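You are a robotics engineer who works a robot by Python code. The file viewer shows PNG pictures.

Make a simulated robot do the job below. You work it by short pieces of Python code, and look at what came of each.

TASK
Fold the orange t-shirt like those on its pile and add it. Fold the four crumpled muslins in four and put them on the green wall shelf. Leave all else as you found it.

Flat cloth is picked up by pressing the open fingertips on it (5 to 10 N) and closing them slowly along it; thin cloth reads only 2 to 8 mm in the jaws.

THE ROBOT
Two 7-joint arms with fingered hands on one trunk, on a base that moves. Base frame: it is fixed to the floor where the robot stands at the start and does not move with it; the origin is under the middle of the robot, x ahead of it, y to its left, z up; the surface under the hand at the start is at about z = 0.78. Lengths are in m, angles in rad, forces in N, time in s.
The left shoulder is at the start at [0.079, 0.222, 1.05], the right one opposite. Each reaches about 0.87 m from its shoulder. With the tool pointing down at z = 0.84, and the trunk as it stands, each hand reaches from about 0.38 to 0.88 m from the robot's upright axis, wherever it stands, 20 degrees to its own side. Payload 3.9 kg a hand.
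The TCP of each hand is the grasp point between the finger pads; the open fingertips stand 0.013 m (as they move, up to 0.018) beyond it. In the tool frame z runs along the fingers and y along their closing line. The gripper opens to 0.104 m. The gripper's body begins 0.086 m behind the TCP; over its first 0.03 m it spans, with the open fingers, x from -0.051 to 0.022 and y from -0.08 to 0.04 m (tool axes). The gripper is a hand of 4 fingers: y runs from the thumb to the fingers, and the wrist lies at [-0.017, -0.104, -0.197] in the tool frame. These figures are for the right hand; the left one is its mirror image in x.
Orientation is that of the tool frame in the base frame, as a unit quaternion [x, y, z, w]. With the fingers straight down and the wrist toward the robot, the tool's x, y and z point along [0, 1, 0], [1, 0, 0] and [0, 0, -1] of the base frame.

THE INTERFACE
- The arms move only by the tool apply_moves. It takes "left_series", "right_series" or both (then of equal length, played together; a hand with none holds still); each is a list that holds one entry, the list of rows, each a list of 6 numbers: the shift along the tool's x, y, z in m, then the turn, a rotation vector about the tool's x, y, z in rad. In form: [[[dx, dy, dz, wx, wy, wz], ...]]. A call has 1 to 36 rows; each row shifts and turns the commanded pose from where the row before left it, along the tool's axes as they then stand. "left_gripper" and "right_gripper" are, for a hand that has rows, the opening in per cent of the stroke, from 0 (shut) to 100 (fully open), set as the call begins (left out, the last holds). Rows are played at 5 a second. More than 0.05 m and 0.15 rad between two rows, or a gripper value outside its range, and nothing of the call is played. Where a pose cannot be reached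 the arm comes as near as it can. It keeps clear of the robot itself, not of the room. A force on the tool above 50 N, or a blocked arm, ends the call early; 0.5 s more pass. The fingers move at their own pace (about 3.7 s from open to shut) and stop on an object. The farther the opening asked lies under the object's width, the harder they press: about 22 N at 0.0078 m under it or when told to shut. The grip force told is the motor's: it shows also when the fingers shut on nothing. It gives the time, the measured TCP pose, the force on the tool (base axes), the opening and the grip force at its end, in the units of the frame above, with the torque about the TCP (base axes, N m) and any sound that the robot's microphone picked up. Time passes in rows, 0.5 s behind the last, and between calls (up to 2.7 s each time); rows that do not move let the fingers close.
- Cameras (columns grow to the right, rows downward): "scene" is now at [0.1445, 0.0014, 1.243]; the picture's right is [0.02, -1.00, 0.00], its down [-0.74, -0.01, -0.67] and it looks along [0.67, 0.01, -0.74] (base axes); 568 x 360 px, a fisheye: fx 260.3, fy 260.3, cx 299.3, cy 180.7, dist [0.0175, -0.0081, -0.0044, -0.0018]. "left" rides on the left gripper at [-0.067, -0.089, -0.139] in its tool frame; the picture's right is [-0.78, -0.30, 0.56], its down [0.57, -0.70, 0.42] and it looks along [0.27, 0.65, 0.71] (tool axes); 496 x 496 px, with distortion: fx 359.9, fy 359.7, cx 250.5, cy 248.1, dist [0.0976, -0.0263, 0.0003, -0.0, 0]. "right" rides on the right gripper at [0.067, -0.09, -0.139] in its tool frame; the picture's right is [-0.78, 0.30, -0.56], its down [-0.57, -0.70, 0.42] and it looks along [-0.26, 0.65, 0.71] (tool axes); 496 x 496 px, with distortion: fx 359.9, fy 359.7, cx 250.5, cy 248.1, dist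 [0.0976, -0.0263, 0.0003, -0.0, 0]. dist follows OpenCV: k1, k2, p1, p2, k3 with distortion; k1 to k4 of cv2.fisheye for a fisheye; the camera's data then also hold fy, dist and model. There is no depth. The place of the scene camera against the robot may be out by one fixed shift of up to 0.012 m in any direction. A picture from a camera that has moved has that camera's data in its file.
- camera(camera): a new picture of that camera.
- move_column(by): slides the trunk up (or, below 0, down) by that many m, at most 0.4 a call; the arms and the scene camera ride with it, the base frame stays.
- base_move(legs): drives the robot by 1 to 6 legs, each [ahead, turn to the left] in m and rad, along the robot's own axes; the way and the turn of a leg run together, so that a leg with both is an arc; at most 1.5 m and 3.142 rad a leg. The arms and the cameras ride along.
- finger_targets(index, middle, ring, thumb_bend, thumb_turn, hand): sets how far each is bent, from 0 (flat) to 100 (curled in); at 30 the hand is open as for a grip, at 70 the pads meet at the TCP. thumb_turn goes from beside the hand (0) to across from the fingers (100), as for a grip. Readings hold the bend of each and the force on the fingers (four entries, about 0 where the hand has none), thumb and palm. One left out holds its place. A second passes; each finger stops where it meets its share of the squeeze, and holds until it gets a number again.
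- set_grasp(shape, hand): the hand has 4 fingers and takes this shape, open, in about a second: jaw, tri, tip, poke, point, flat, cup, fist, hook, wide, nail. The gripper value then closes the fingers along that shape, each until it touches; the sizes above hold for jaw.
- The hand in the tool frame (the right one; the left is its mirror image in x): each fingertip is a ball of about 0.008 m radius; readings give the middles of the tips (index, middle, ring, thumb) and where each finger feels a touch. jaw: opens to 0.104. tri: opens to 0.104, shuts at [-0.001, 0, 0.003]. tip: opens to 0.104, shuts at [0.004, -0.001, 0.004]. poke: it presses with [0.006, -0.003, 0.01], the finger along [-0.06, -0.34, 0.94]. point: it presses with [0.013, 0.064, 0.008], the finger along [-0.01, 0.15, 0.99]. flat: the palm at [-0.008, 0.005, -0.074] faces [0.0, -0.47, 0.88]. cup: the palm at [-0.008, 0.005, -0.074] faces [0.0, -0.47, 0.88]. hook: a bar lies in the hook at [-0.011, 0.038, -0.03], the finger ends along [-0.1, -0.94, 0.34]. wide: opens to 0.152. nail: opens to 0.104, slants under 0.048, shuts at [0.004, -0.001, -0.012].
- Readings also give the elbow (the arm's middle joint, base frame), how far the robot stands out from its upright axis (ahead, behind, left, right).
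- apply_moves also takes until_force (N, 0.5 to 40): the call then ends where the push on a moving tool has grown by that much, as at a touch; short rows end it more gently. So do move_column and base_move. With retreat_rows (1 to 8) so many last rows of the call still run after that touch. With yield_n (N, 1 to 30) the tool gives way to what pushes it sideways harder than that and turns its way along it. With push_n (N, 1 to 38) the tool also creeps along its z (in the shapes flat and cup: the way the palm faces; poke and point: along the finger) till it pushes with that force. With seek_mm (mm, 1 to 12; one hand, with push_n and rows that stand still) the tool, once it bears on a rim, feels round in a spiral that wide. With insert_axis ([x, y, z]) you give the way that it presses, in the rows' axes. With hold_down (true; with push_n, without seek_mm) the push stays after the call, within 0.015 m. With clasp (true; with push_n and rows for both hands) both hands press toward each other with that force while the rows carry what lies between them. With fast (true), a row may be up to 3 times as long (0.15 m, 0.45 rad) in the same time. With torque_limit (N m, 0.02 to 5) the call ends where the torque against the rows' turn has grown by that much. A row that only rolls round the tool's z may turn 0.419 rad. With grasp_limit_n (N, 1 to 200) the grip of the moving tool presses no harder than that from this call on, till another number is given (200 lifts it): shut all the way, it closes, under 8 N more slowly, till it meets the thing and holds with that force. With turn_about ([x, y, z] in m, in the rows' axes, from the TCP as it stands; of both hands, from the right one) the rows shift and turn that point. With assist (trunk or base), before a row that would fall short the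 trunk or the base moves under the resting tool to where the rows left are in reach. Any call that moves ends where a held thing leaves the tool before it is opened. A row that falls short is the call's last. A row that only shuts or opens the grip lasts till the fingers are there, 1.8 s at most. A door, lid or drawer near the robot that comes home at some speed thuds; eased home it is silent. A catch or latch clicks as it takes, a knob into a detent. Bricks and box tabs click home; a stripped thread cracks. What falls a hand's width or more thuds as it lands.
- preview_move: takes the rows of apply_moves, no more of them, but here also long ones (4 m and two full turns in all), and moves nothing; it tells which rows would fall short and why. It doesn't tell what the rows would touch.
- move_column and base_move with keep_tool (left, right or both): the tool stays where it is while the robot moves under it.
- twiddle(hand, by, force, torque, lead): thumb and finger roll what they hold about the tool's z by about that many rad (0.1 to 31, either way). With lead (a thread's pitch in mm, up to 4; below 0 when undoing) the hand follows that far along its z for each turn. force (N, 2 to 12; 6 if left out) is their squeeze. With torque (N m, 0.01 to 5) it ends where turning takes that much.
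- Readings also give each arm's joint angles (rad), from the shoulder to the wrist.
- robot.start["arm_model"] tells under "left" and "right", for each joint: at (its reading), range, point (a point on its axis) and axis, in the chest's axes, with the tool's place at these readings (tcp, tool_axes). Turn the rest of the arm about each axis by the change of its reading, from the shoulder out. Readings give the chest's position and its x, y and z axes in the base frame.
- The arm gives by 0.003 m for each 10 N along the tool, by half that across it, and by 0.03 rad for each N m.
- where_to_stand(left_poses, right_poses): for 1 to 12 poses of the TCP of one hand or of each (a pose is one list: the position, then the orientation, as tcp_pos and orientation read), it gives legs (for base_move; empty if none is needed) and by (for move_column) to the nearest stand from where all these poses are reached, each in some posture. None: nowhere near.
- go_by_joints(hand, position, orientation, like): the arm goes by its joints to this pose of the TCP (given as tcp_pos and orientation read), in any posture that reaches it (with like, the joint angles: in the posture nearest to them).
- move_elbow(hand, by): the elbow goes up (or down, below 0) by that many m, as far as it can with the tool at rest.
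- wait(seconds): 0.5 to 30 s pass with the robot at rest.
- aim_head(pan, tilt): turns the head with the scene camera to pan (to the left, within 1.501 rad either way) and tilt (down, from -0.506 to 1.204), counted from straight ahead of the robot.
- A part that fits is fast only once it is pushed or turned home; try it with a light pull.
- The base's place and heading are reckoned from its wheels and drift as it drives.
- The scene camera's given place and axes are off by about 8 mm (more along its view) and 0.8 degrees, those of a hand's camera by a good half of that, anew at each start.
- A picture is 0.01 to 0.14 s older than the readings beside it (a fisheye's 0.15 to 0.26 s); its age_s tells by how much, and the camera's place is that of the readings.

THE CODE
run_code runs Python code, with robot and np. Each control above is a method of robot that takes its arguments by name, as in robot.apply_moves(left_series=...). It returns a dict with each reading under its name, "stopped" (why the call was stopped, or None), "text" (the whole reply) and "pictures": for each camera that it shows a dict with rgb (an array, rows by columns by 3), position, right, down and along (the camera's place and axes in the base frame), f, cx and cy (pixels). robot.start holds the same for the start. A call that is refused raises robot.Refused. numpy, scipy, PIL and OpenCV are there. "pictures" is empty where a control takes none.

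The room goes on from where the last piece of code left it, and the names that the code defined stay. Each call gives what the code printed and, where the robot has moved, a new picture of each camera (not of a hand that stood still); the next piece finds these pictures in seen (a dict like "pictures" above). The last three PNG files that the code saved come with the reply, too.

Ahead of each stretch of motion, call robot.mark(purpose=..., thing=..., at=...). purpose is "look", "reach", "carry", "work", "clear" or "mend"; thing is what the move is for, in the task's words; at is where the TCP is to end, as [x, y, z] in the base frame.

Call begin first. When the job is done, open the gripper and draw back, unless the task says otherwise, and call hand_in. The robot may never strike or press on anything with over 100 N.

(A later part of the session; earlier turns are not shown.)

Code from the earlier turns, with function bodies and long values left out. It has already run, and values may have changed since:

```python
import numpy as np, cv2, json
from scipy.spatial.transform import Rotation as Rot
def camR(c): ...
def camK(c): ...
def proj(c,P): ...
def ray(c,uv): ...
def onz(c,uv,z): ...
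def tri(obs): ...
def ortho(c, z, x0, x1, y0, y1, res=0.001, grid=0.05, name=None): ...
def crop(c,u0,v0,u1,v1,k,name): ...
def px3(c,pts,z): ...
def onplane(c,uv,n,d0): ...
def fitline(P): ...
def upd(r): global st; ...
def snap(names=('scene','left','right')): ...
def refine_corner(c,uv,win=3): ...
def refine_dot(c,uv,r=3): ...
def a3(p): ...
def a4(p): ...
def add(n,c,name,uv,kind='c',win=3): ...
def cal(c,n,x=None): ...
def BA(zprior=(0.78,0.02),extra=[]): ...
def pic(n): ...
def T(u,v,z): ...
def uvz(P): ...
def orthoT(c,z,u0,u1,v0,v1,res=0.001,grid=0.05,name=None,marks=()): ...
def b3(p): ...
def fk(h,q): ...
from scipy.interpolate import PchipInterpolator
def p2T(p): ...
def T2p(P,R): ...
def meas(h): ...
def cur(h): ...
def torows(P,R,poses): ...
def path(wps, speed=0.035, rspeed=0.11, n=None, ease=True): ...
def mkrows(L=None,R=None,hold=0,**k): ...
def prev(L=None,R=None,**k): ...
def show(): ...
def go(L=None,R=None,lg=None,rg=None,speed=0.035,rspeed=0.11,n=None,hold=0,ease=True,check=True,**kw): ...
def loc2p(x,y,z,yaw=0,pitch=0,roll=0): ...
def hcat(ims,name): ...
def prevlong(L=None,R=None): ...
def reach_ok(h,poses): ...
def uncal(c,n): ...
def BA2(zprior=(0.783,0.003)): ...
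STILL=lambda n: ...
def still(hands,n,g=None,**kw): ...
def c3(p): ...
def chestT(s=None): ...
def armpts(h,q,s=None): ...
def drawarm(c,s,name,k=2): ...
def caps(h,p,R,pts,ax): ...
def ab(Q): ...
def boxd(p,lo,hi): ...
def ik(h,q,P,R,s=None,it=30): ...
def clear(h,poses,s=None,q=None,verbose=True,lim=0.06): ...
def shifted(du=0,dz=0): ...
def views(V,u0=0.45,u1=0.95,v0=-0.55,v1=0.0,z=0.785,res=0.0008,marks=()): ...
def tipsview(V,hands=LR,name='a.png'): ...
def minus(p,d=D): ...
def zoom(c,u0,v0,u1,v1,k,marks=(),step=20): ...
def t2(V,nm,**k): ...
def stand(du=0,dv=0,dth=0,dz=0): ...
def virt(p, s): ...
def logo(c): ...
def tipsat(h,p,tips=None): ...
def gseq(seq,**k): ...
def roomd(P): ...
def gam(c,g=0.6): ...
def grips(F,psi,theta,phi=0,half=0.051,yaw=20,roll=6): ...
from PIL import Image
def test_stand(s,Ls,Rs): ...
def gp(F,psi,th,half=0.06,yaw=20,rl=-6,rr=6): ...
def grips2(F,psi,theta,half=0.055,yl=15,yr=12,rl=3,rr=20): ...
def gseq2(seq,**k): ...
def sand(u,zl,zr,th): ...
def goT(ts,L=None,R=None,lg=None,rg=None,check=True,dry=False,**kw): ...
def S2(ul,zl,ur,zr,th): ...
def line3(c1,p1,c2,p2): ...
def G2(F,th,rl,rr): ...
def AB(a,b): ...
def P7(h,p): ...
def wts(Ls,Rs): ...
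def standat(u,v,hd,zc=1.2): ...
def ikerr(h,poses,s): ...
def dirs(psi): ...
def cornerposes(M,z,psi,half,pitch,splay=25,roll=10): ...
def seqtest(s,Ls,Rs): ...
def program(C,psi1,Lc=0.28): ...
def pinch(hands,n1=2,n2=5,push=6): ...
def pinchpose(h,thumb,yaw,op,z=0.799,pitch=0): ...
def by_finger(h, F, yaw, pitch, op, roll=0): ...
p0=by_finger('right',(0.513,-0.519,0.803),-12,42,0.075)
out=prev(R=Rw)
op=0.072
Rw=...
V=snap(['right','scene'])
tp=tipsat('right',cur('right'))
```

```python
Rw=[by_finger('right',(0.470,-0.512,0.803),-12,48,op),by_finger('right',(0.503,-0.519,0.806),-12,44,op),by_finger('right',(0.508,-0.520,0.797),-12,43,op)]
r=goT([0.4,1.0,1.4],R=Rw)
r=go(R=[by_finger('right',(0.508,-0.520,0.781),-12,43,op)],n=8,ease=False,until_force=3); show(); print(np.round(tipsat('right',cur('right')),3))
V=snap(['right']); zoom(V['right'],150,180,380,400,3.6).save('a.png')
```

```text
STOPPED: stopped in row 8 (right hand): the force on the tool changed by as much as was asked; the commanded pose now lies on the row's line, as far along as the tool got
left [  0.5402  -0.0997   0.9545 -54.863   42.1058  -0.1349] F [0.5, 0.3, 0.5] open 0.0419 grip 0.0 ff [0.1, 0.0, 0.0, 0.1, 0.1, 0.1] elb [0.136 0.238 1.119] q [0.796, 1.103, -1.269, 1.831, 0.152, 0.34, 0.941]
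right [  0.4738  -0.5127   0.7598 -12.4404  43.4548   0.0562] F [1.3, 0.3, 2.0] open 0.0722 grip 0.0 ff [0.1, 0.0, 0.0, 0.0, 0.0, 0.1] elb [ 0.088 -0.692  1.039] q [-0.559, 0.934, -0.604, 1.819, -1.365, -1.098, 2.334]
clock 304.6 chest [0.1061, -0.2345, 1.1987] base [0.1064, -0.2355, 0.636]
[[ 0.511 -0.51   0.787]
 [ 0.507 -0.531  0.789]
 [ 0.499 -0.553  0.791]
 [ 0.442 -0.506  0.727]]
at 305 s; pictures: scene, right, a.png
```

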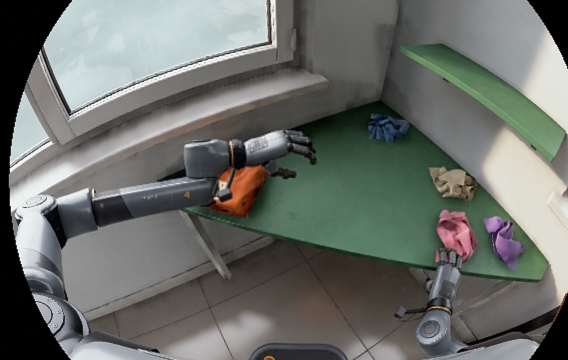

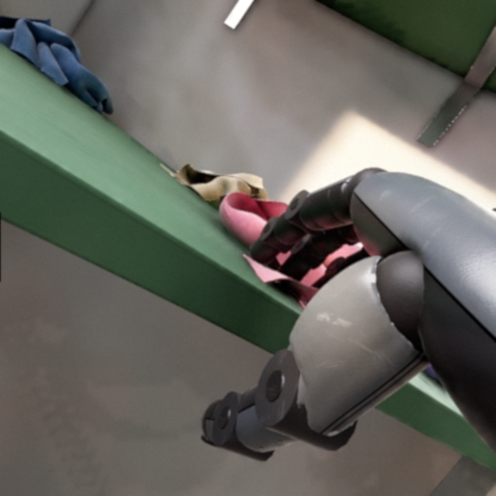

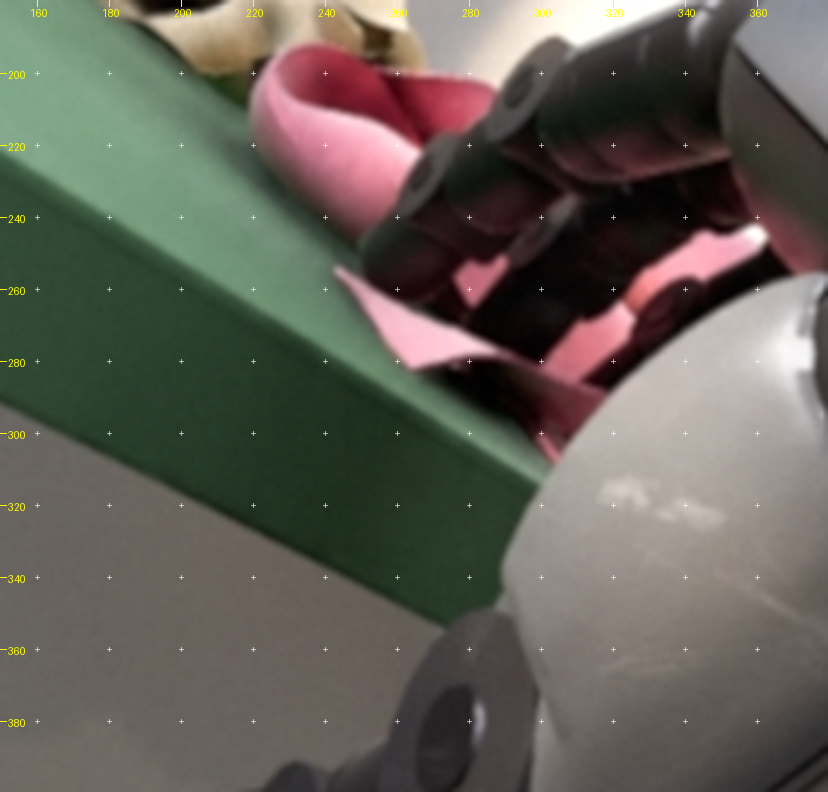

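```python
c=cur('right')
r=go(R=[[c[0]-0.004,c[1]+0.001,c[2]-0.001,c[3],c[4],c[5]],[c[0]-0.044,c[1]+0.008,c[2]-0.001,c[3],c[4],c[5]]],speed=0.008); show(); print(np.round(tipsat('right',cur('right')),3))
V=snap(['right','scene'])
hcat([zoom(V['right'],150,180,380,420,3.3),zoom(V['scene'],410,190,500,290,8)],'a.png')
```

```text
left [  0.5403  -0.0998   0.9546 -54.863   42.1058  -0.1349] F [0.6, 0.4, 0.5] open 0.0419 grip 0.0 ff [0.0, 0.1, 0.0, 0.0, 0.0, 0.1] elb [0.136 0.238 1.119] q [0.796, 1.103, -1.269, 1.831, 0.152, 0.34, 0.941]
right [  0.4299  -0.5052   0.7601 -12.0172  42.9538   0.2744] F [0.8, 0.0, 2.9] open 0.0712 grip 0.0 ff [0.0, 0.0, 0.0, 0.1, 0.1, 0.1] elb [ 0.068 -0.694  1.051] q [-0.646, 0.939, -0.635, 1.869, -1.435, -1.152, 2.36]
clock 306.7 chest [0.1062, -0.2345, 1.1987] base [0.1064, -0.2355, 0.636]
[[ 0.467 -0.503  0.787]
 [ 0.461 -0.524  0.788]
 [ 0.455 -0.544  0.79 ]
 [ 0.398 -0.498  0.727]]
at 307 s; pictures: scene, right, a.png
```

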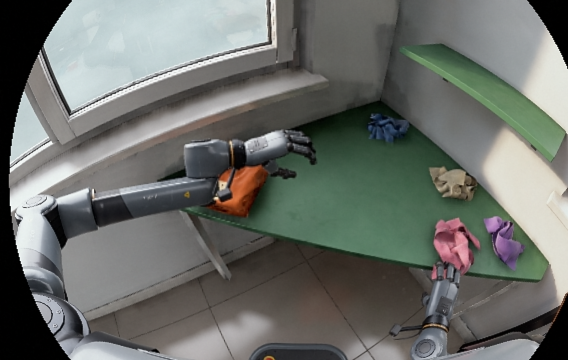

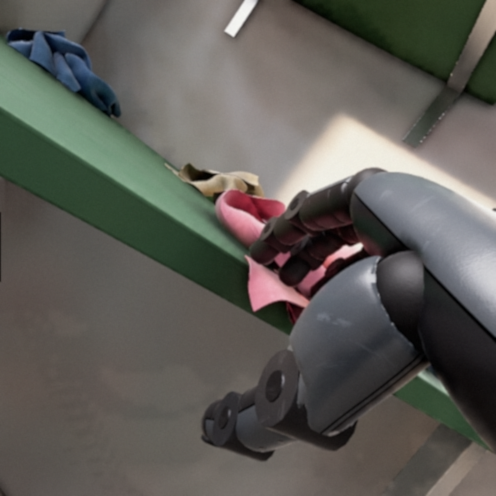

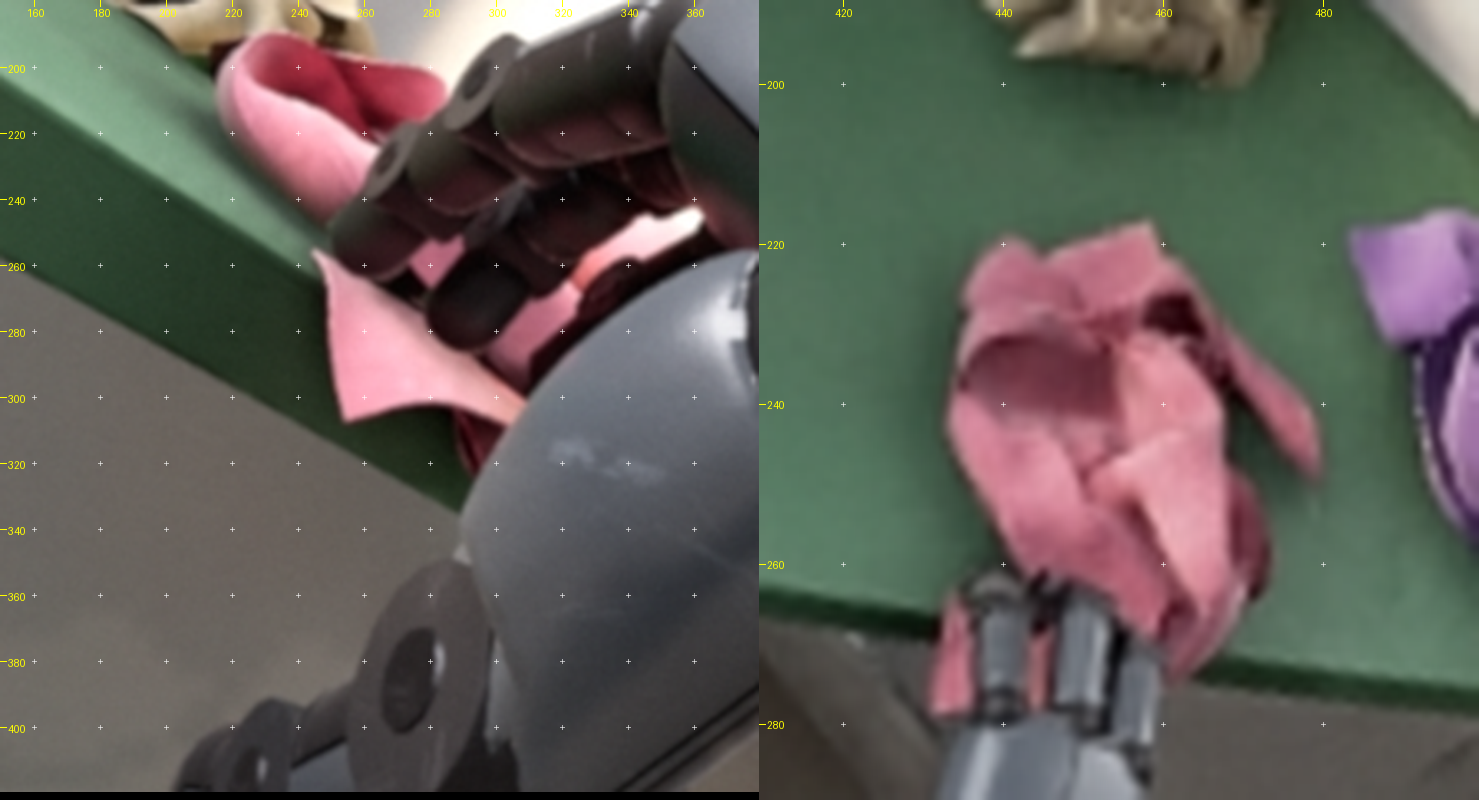

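```python
tip=t2(V,'tip',right=(254,307),scene=(431,279))
t2(V,'edge',right=(245,256),scene=(434,264))
for z in (0.77,0.78,0.79): print(np.round(uvz(onz(V['scene'],[(431,279)],z)),3))
```

```text
tip [ 0.431  -0.4989  0.7677] [[np.float64(1.8), np.float64(1.2)], [np.float64(-0.3), np.float64(-0.2)]]
edge [ 0.4704 -0.4986  0.7812] [[np.float64(3.2), np.float64(1.7)], [np.float64(-0.7), np.float64(-0.4)]]
[[ 0.429 -0.499  0.77 ]]
[[ 0.425 -0.494  0.78 ]]
[[ 0.42 -0.49  0.79]]
at 307 s; pictures: none, as the robot has not moved
```

```python
r=goT([0.4,1.4,2.6,2.8],R=[[0.431,-0.5055,0.768,-12,44,0],[0.438,-0.507,0.777,-12,50,0],[0.445,-0.508,0.785,-12,55,0],[0.445,-0.508,0.785,-12,55,0]],rg=0); show()
V=snap(['right']); I1=zoom(V['right'],150,180,380,420,3.3)
robot.mark(purpose='work',thing='pink muslin',at=list(T(0.60,-0.33,1.18)))
r=go(R=[[0.452,-0.505,0.81,-12,50,0],[0.485,-0.495,0.86,-10,42,0]]); show()
V=snap(['right']); hcat([I1,zoom(V['right'],100,150,400,496,2.3)],'a.png')
```

```text
left [  0.5402  -0.0998   0.9547 -54.863   42.1058  -0.1349] F [0.6, 0.4, 0.4] open 0.0419 grip 0.0 ff [0.1, 0.1, 0.1, 0.1, 0.0, 0.0] elb [0.136 0.238 1.119] q [0.796, 1.103, -1.269, 1.831, 0.152, 0.34, 0.941]
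right [  0.4448  -0.5086   0.7845 -12.3746  54.742    0.2964] F [0.2, -0.4, 3.1] open 0.0 grip 22.4 ff [0.0, 0.0, 0.0, 0.0, 0.0, 0.1] elb [ 0.073 -0.687  1.037] q [-0.6, 0.901, -0.632, 1.785, -1.59, -1.278, 2.44]
clock 310.2 chest [0.106, -0.2346, 1.1988] base [0.1064, -0.2355, 0.636]
left [  0.5403  -0.0997   0.9545 -54.863   42.1058  -0.1349] F [0.5, 0.4, 0.5] open 0.0419 grip 0.1 ff [0.1, 0.0, 0.1, 0.0, 0.0, 0.0] elb [0.136 0.238 1.119] q [0.796, 1.103, -1.269, 1.831, 0.152, 0.34, 0.941]
right [ 0.4853 -0.4949  0.8593 -9.8522 42.0007 -0.2265] F [0.3, 0.0, -0.5] open 0.0 grip 22.0 ff [0.0, 0.0, 0.0, 0.0, 0.0, 0.0] elb [ 0.087 -0.718  1.087] q [-0.684, 1.086, -0.45, 2.175, -1.161, -1.08, 2.101]
clock 311.8 chest [0.1063, -0.2345, 1.1987] base [0.1064, -0.2355, 0.638]
at 312 s; pictures: scene, right, a.png
```

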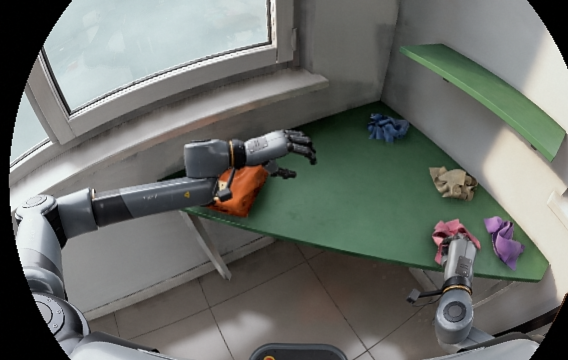

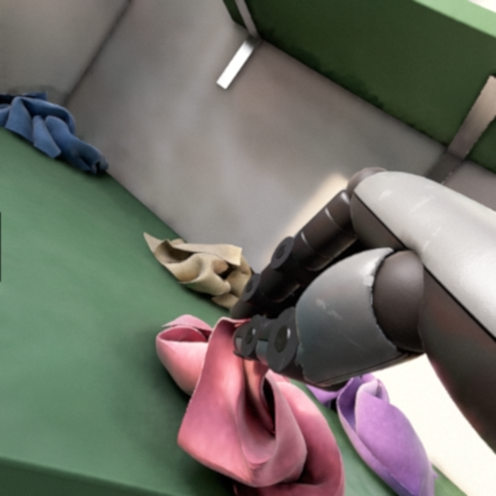

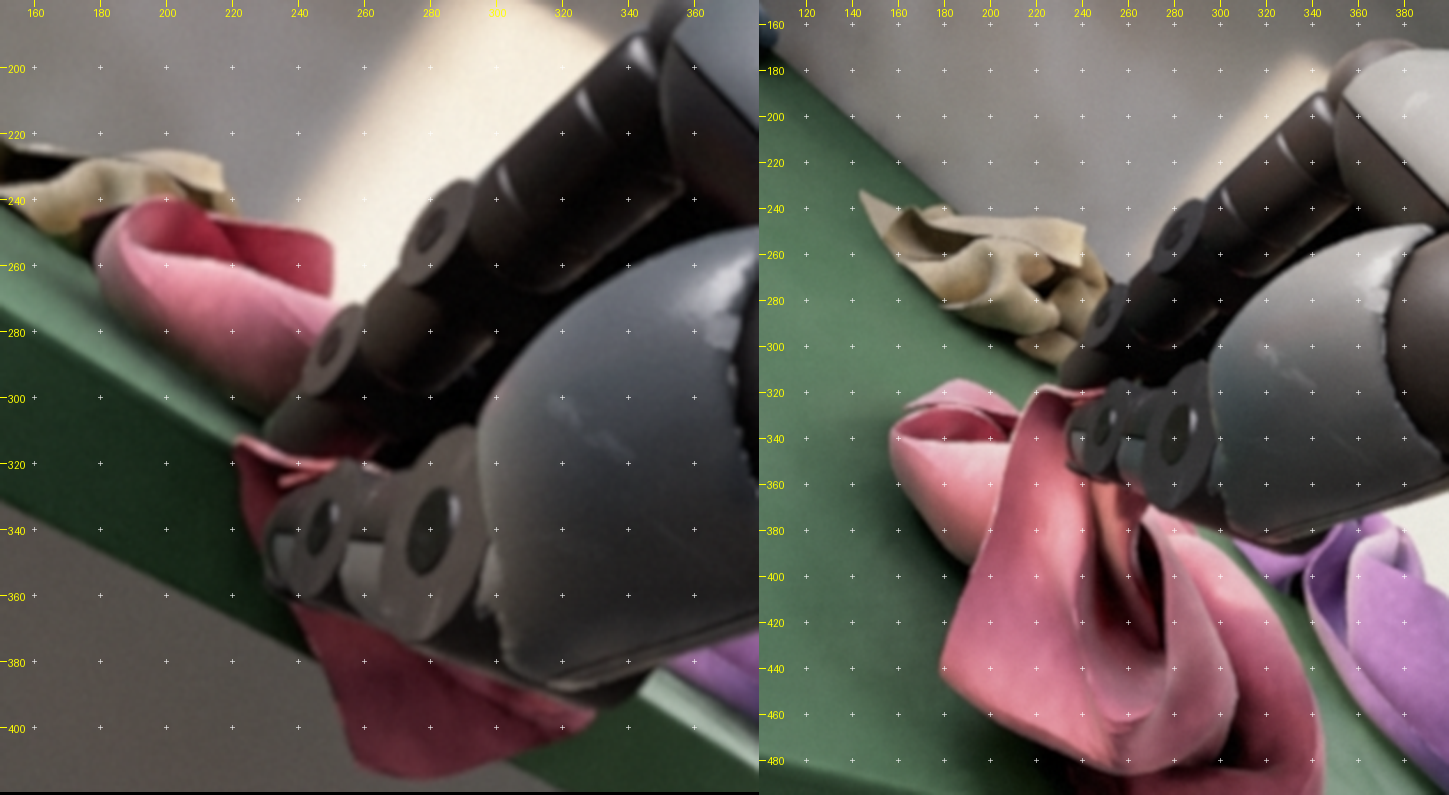

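```python
Rw=[[0.54,-0.47,0.97,5,40,0],[0.59,-0.41,1.10,20,42,0],[0.62,-0.36,1.20,30,45,0]]
Lw=[[0.54,-0.11,0.96,-58,48,0],[0.535,-0.13,0.965,-62,58,0],[0.53,-0.15,0.97,-65,65,0]]
out=prev(L=Lw,R=Rw); clear('left',out['left']);clear('right',out['right'])
```

```text
14 rows: ['every row is in reach']
left ikerr 0.000 {}
right ikerr 0.000 {}
at 312 s; pictures: scene
```

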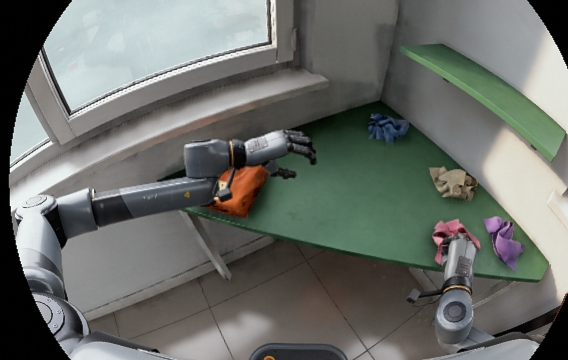

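```python
r=go(L=Lw,R=Rw); show()
V=snap(); hcat([Image.fromarray(V['left']['rgb']).resize((744,744)),Image.fromarray(V['right']['rgb']).resize((744,744))],'a.png')
zoom(V['scene'],330,20,520,260,4).save('b.png')
```

```text
left [  0.5302  -0.15     0.9702 -65.1692  65.227    0.1014] F [0.9, 0.6, 0.6] open 0.0419 grip 0.0 ff [0.0, 0.0, 0.1, 0.0, 0.1, 0.1] elb [0.145 0.2   1.049] q [0.641, 0.853, -1.161, 1.634, 0.23, 0.744, 0.721]
right [ 0.6198 -0.3595  1.2    30.1794 45.1613 -0.1725] F [0.6, -0.4, -0.3] open 0.0 grip 22.0 ff [0.1, 0.0, 0.0, 0.0, 0.0, 0.0] elb [ 0.203 -0.731  1.258] q [-0.82, 1.707, 0.733, 2.313, 0.037, -0.356, 1.686]
clock 315.2 chest [0.1065, -0.2346, 1.1997] base [0.1064, -0.2355, 0.636]
at 315 s; pictures: scene, right, left, a.png, b.png
```

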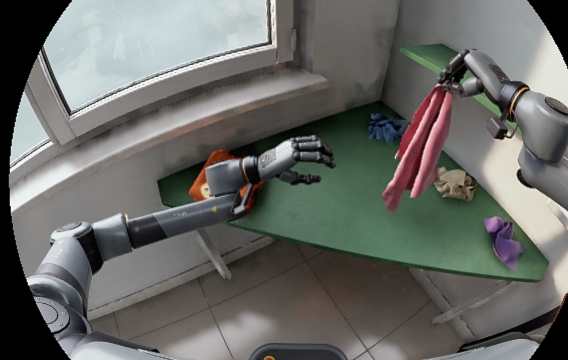

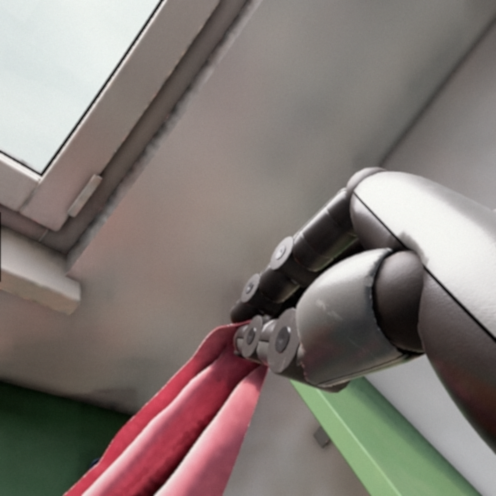

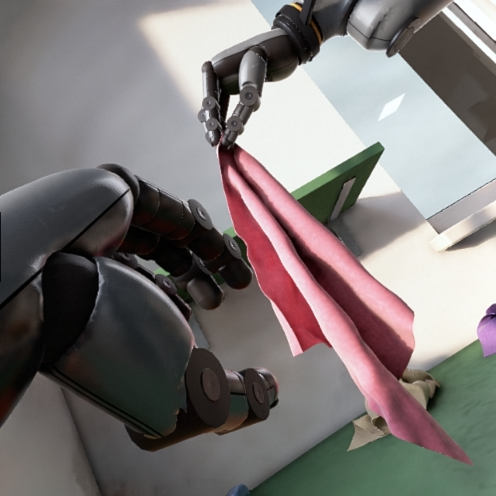

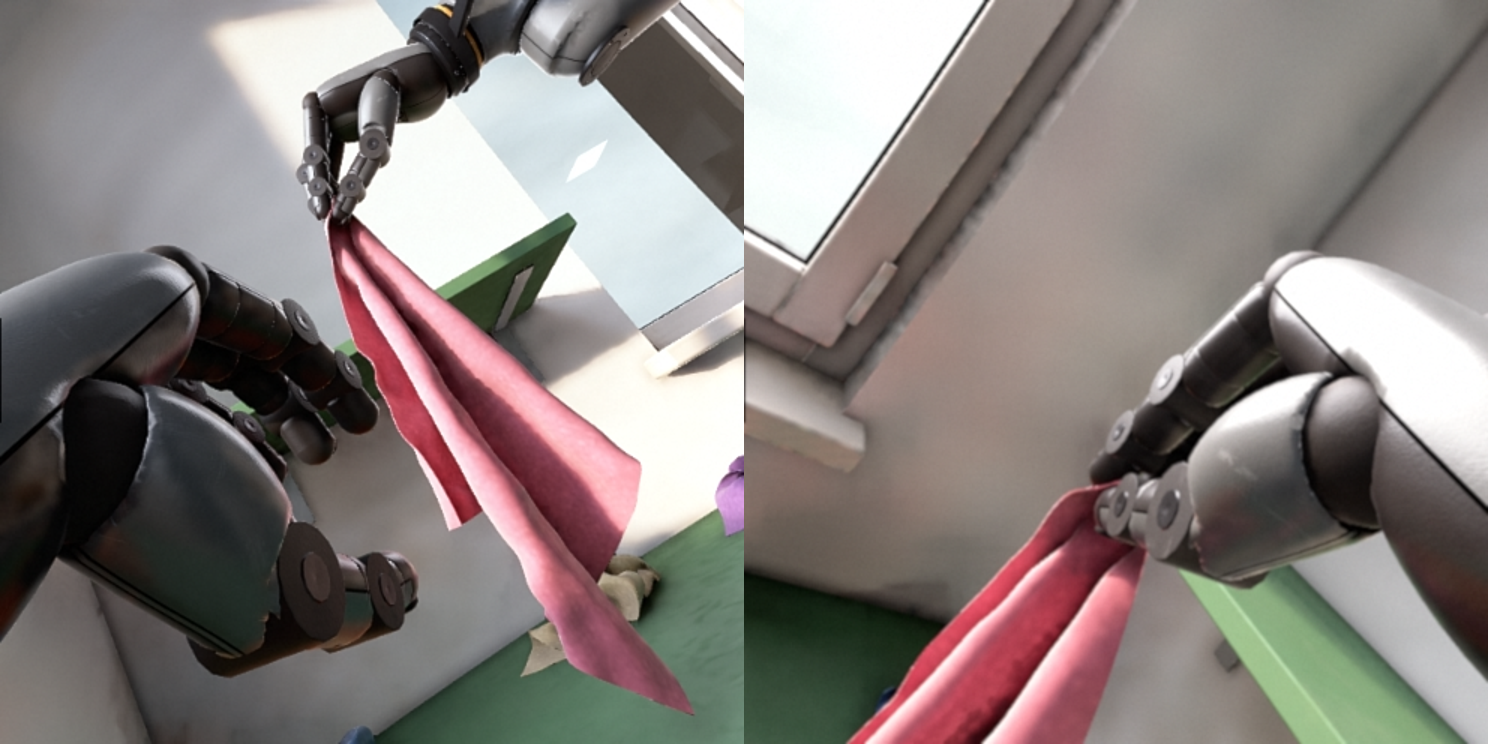

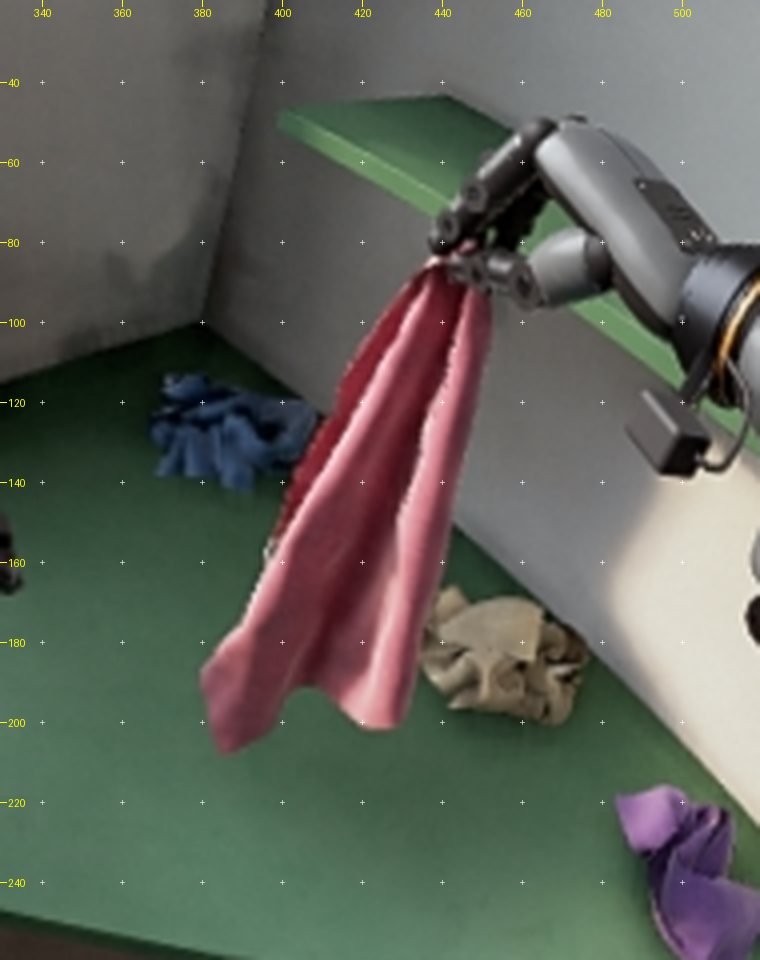

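```python
V=snap(); hcat([zoom(V['left'],190,120,496,496,2.5),zoom(V['scene'],360,60,480,230,5.5)],'a.png')
```

```text
at 318 s; pictures: a.png
```

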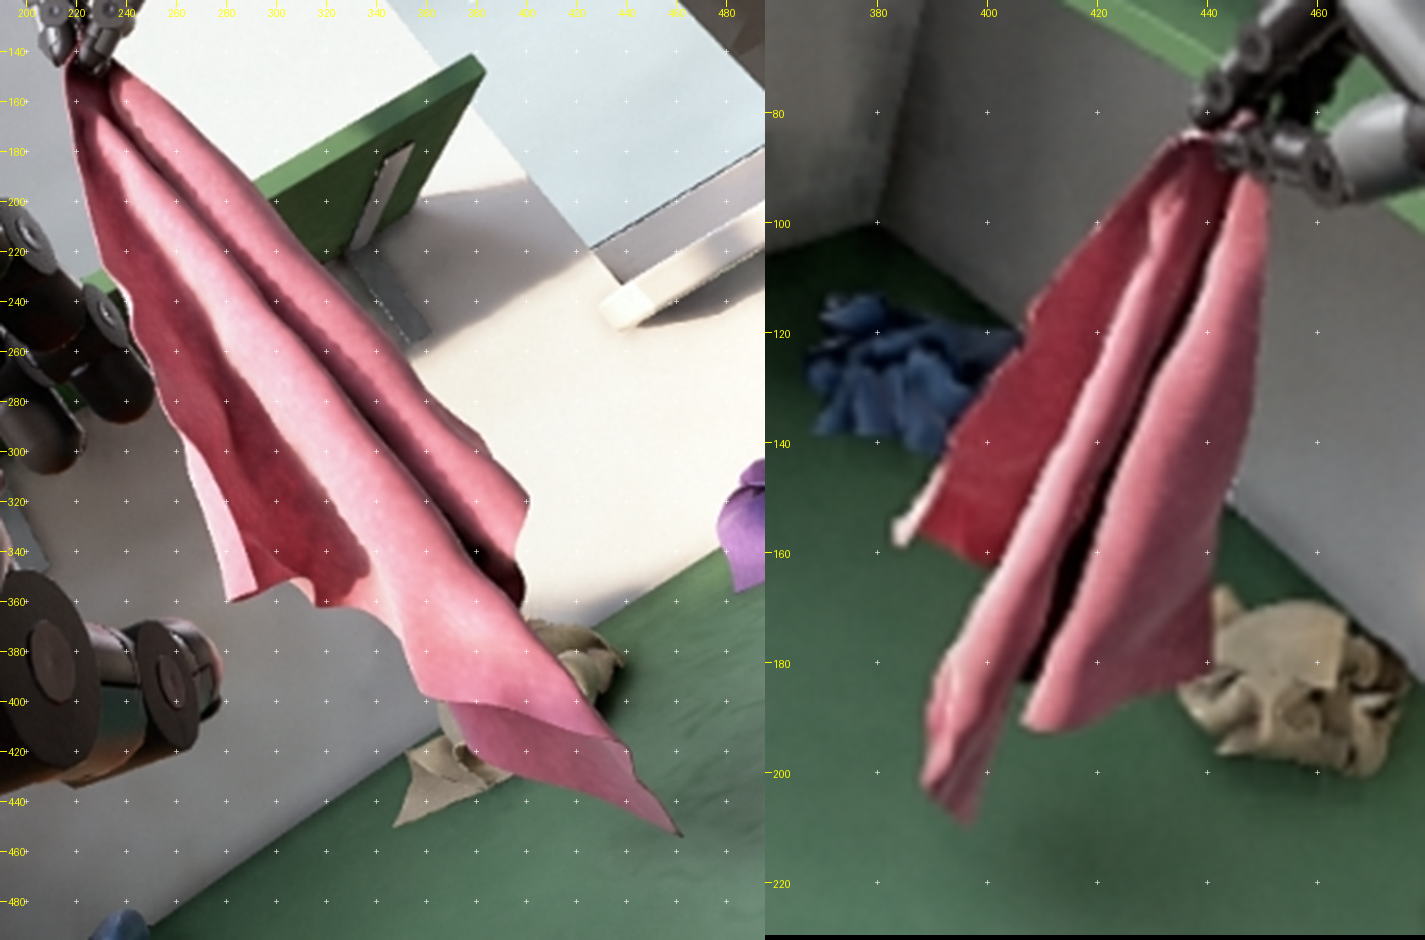

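```python
V0=V; V=snap(); hcat([zoom(V['left'],190,120,496,496,2.5),zoom(V['scene'],360,60,480,230,5.5)],'a.png')
```

```text
at 321 s; pictures: a.png
```

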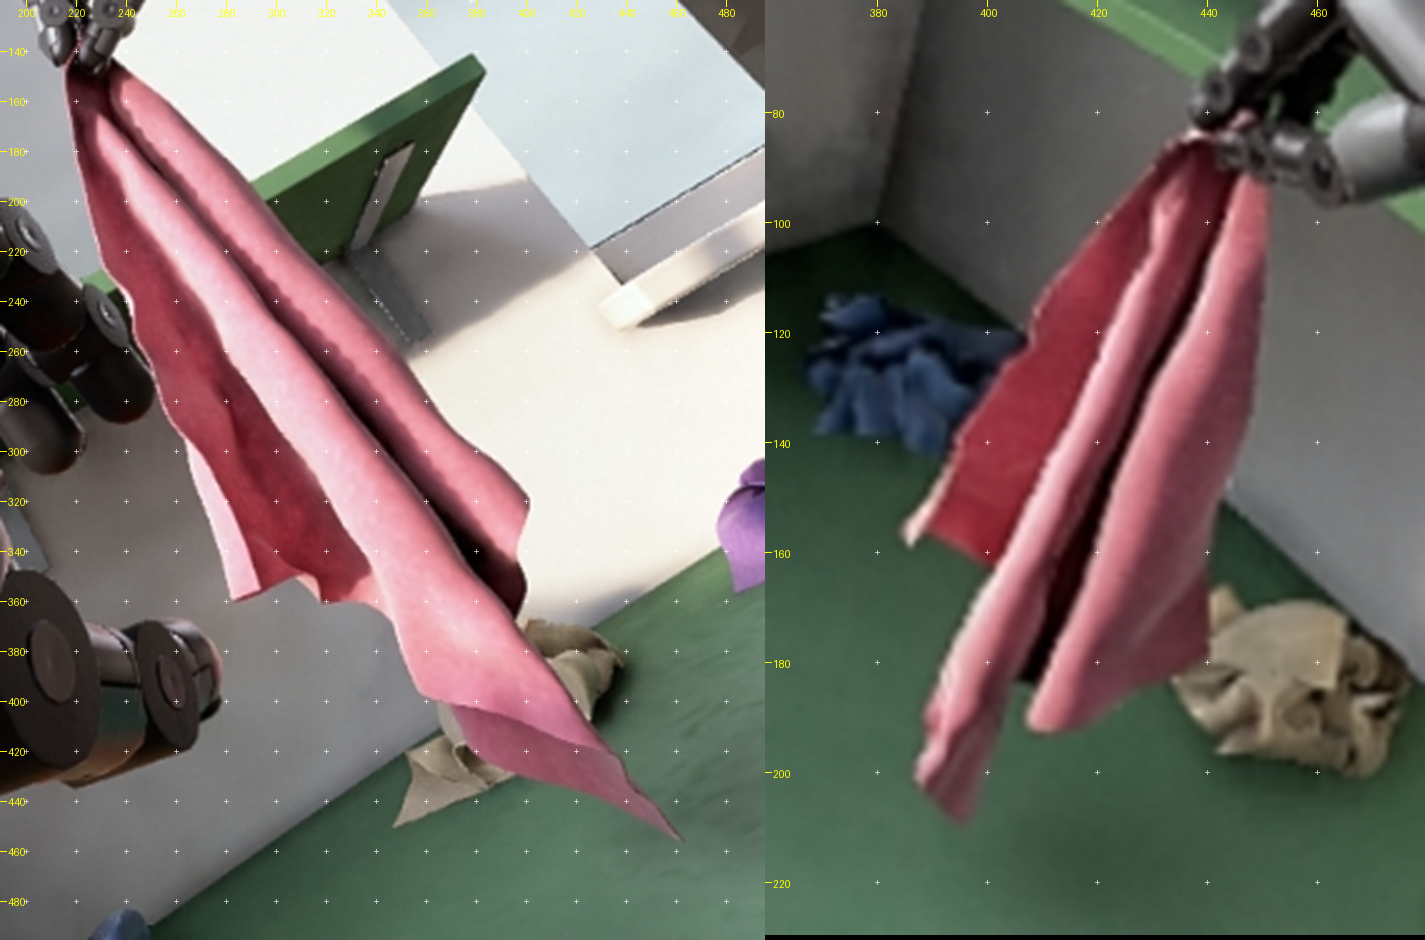

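```python
A=t2(V,'corner',left=(282,360),scene=(385.5,158.5))
t2(V,'curl',left=(293,355),scene=(388.5,154))
t2(V,'edge notch',left=(239,233),scene=(407,120))
t2(V,'edge low',left=(264,293),scene=(394,139))
t2(V,'lower edge',left=(317,360),scene=(401,163))
B=t2(V,'bottom',left=(462,455),scene=(396,209))
t2(V,'right fold',left=(401,322),scene=(408,192))
P=np.array(cur('right')[:3]); print(np.linalg.norm(A-P),np.linalg.norm(B-P))
```

```text
corner [ 0.6539 -0.2947  0.943 ] [[np.float64(5.8), np.float64(0.4)], [np.float64(-0.9), np.float64(-2.0)]]
curl [ 0.6585 -0.3053  0.9465] [[np.float64(-3.5), np.float64(-0.3)], [np.float64(0.5), np.float64(1.3)]]
edge notch [ 0.6368 -0.3129  1.0793] [[np.float64(1.8), np.float64(0.1)], [np.float64(-0.5), np.float64(-0.8)]]
edge low [ 0.6444 -0.3024  1.0108] [[np.float64(-1.4), np.float64(-0.1)], [np.float64(0.3), np.float64(0.5)]]
lower edge [ 0.6635 -0.3433  0.9269] [[np.float64(0.9), np.float64(0.1)], [np.float64(-0.1), np.float64(-0.3)]]
bottom [ 0.6027 -0.3698  0.8044] [[np.float64(-2.5), np.float64(-0.6)], [np.float64(0.0), np.float64(0.6)]]
right fold [ 0.572  -0.3663  0.9213] [[np.float64(-1.1), np.float64(-0.1)], [np.float64(0.0), np.float64(0.4)]]
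0.26719366560339164 0.3960973186543606
at 321 s; pictures: none, as the robot has not moved
```

```python
def slerpway(h,target,fr,lift=None):
    from scipy.spatial.transform import Slerp
    P0,Ra=p2T(cur(h)); P1,Rb=p2T(target); sl=Slerp([0,1],Rot.from_matrix([Ra,Rb]))
    return [T2p(P0+(P1-P0)*f,sl(f).as_matrix()) for f in fr]
def along(p,d):
    P,R=p2T(p); return T2p(P+R@np.array(d,float),R)
def qpath(wps,speed=0.035,rspeed=0.11,n=None,ease=True):
    # like path, but with rotations splined as rotations (no Euler trouble)
    from scipy.spatial.transform import RotationSpline
    K=len(next(iter(wps.values()))); seg=np.zeros(K-1); PR={h:[p2T(x) for x in w] for h,w in wps.items()}
    for h,w in PR.items():
        for i in range(K-1): seg[i]=max(seg[i],np.linalg.norm(w[i+1][0]-w[i][0])/speed,Rot.from_matrix(w[i][1].T@w[i+1][1]).magnitude()/rspeed,1e-3)
    s=np.r_[0,np.cumsum(seg)]; f={}
    for h,w in PR.items():
        q=Rot.from_matrix([x[1] for x in w]).as_quat()
        for i in range(1,K):
            if q[i]@q[i-1]<0: q[i]*=-1
        f[h]=PchipInterpolator(s,np.c_[[x[0] for x in w],q])
    N=n or max(2,int(np.ceil(s[-1]))+(2 if ease else 0))
    while True:
        w=np.ones(N)
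        if ease and N>=4: w[0]=w[-1]=0.35; w[1]=w[-2]=0.75
        t=np.cumsum(w)/w.sum()*s[-1]
        out={h:np.array([T2p(x[:3],Rot.from_quat(x[3:]).as_matrix()) for x in f[h](t)]) for h in f}
        ok=True
        for h in f:
            r=np.array(torows(*p2T(wps[h][0]),out[h]))
            if np.linalg.norm(r[:,:3],axis=1).max()>0.049 or np.linalg.norm(r[:,3:],axis=1).max()>0.147: ok=False
        if ok: return out
        N+=1
path_old=path; path=qpath
G=[0.658,-0.311,0.957,5,0,-85]
pre=along(G,[0,0,-0.06]); print(np.round(pre,3))
out=prev(L=[pre,G]); clear('left',out['left'])
print(np.round(tipsat('left',G),3))
```

```text
[  0.653  -0.251   0.962   5.     -0.    -85.   ]
22 rows: ['every row is in reach']
left ikerr 0.000 {}
[[ 0.686 -0.313  0.966]
 [ 0.687 -0.311  0.946]
 [ 0.687 -0.306  0.925]
 [ 0.628 -0.316  0.957]]
at 322 s; pictures: scene
```

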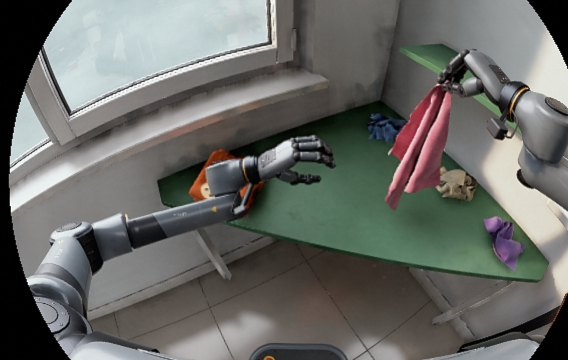

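```python
robot.mark(purpose='reach',thing='pink muslin',at=list(T(*G[:3])))
r=go(L=[along(G,[0,0,-0.05])],lg=32,rspeed=0.14); show()
V=snap(); hcat([zoom(V['left'],100,50,496,496,2.1,marks=[G,A]),zoom(V['scene'],340,60,480,230,5.5,marks=[G,A])],'a.png')
```

```text
left [  0.6531  -0.2612   0.9607   5.0693  -0.3571 -84.8629] F [1.2, 0.0, 0.6] open 0.0338 grip 0.0 ff [0.1, 0.0, 0.0, 0.0, 0.0, 0.0] elb [0.243 0.108 1.044] q [0.885, 0.463, -1.237, 1.401, 0.89, 0.147, 1.637]
right [ 0.6199 -0.3596  1.1996 30.0761 45.2818 -0.2047] F [0.7, 0.0, -0.4] open 0.0 grip 22.3 ff [0.0, 0.0, 0.0, 0.0, 0.0, 0.0] elb [ 0.203 -0.731  1.258] q [-0.819, 1.709, 0.73, 2.311, 0.033, -0.356, 1.689]
clock 325.3 chest [0.1065, -0.2347, 1.1997] base [0.1064, -0.2355, 0.636]
at 325 s; pictures: scene, left, a.png
```

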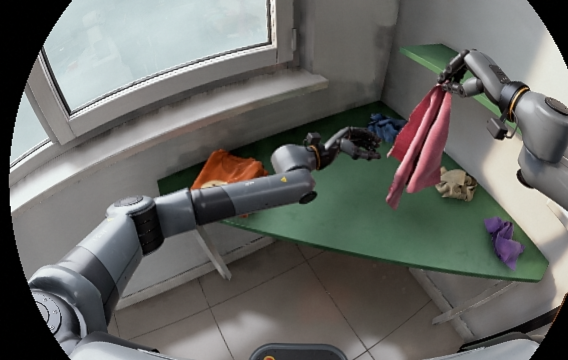

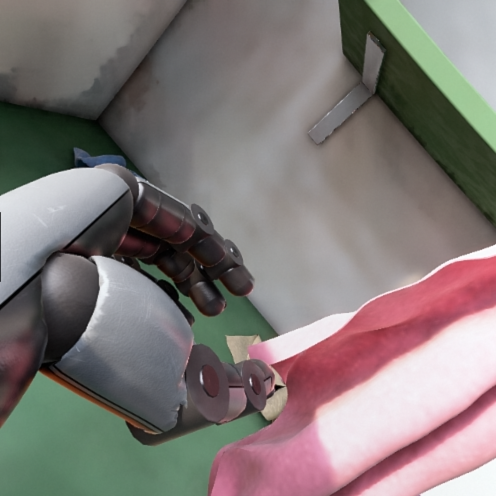

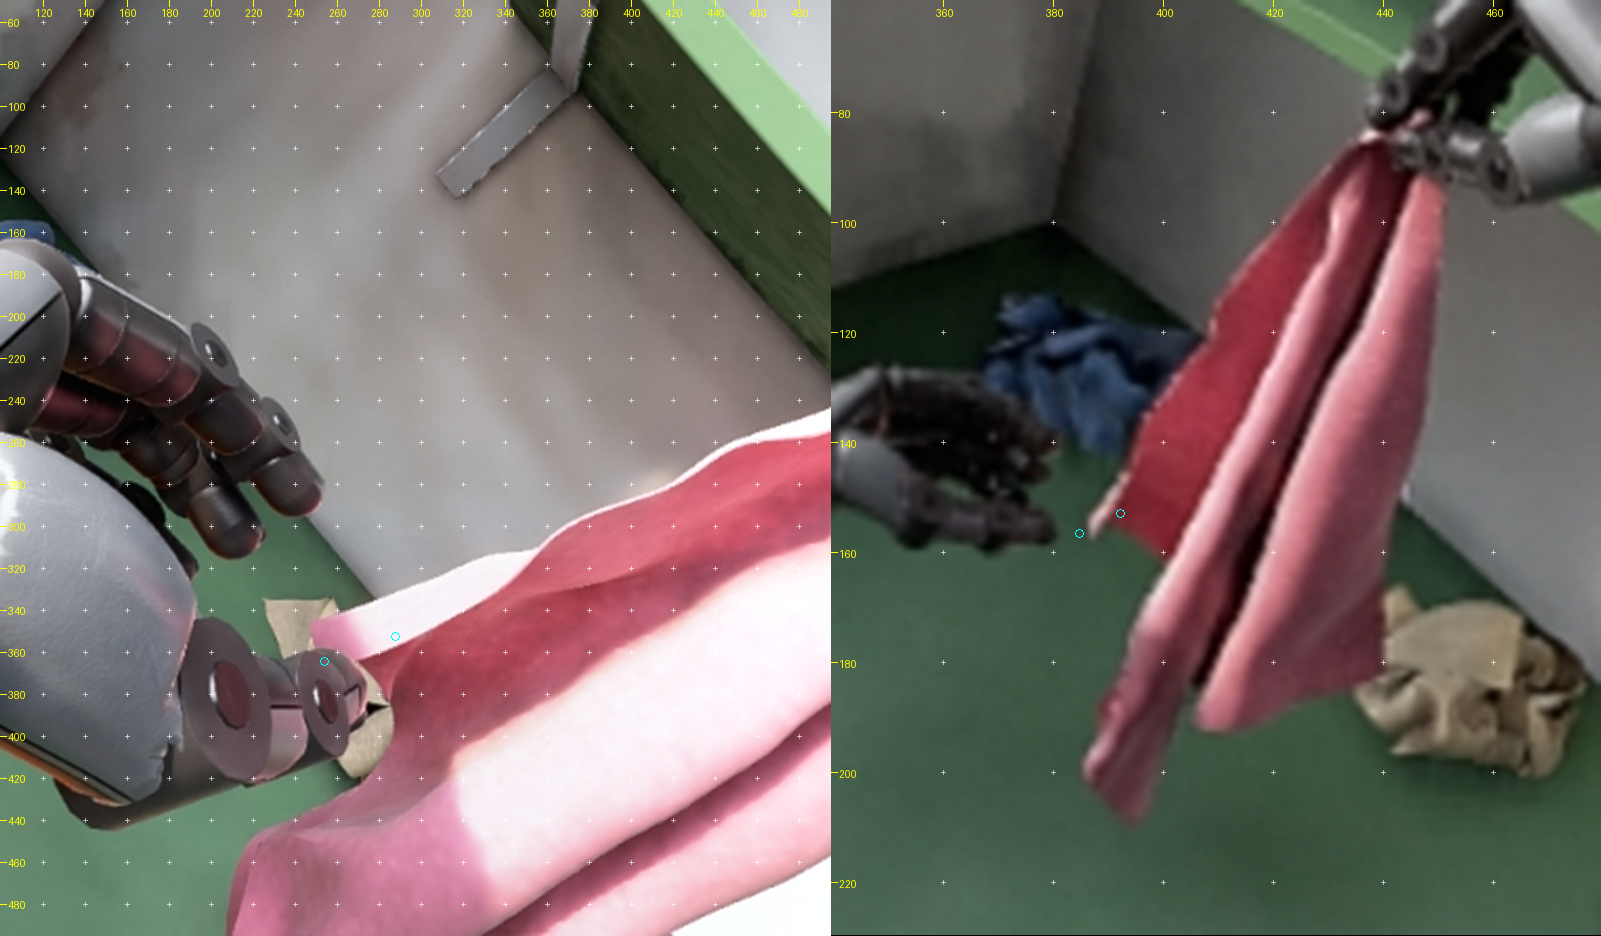

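```python
V=snap()
hcat([zoom(V['left'],200,260,400,440,4),zoom(V['scene'],370,120,420,175,13)],'a.png')
A=t2(V,'tip',left=(247,346),scene=(386.5,157))
t2(V,'crease',left=(272,365),scene=(390,154))
t2(V,'crease',left=(272,365),scene=(386.5,157))
```

```text
tip [ 0.6693 -0.3022  0.9338] [[np.float64(-2.3), np.float64(5.6)], [np.float64(0.3), np.float64(-1.3)]]
crease [ 0.656  -0.3064  0.9496] [[np.float64(2.5), np.float64(-5.0)], [np.float64(-0.4), np.float64(1.1)]]
crease [ 0.6486 -0.2988  0.95  ] [[np.float64(-1.3), np.float64(3.5)], [np.float64(0.2), np.float64(-0.8)]]
at 325 s; pictures: a.png
```

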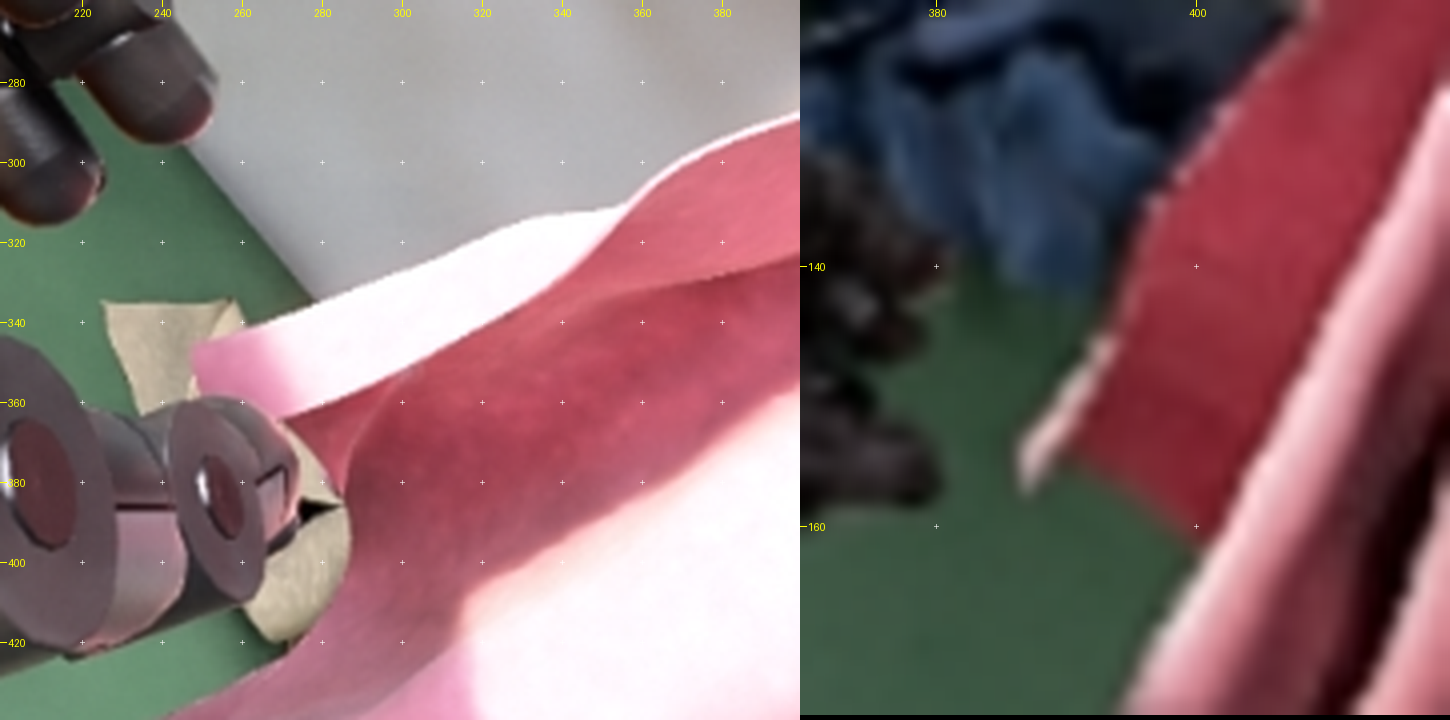

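```python
G=[0.661,-0.316,0.958,5,0,-85]
r=go(L=[G],speed=0.02)
V1=snap(['left'])
r=still(['left'],6,g=0); show()
V=snap(); hcat([zoom(V1['left'],100,150,496,496,1.9),zoom(V['left'],100,150,496,496,1.9)],'a.png')
```

```text
left [  0.6607  -0.3158   0.9577   5.0018   0.1815 -84.8068] F [0.9, -0.1, 0.7] open 0.0 grip 21.9 ff [0.1, 0.0, 0.0, 0.0, 0.0, 0.0] elb [0.252 0.061 1.026] q [0.862, 0.284, -1.169, 1.292, 0.864, 0.084, 1.557]
right [ 0.6199 -0.3596  1.1997 30.0761 45.2818 -0.2047] F [0.8, 0.0, -0.4] open 0.0 grip 22.3 ff [0.0, 0.0, 0.0, 0.0, 0.0, 0.0] elb [ 0.203 -0.731  1.258] q [-0.819, 1.707, 0.73, 2.311, 0.033, -0.356, 1.689]
clock 329.8 chest [0.1065, -0.2346, 1.1997] base [0.1064, -0.2355, 0.636]
at 330 s; pictures: scene, left, a.png
```

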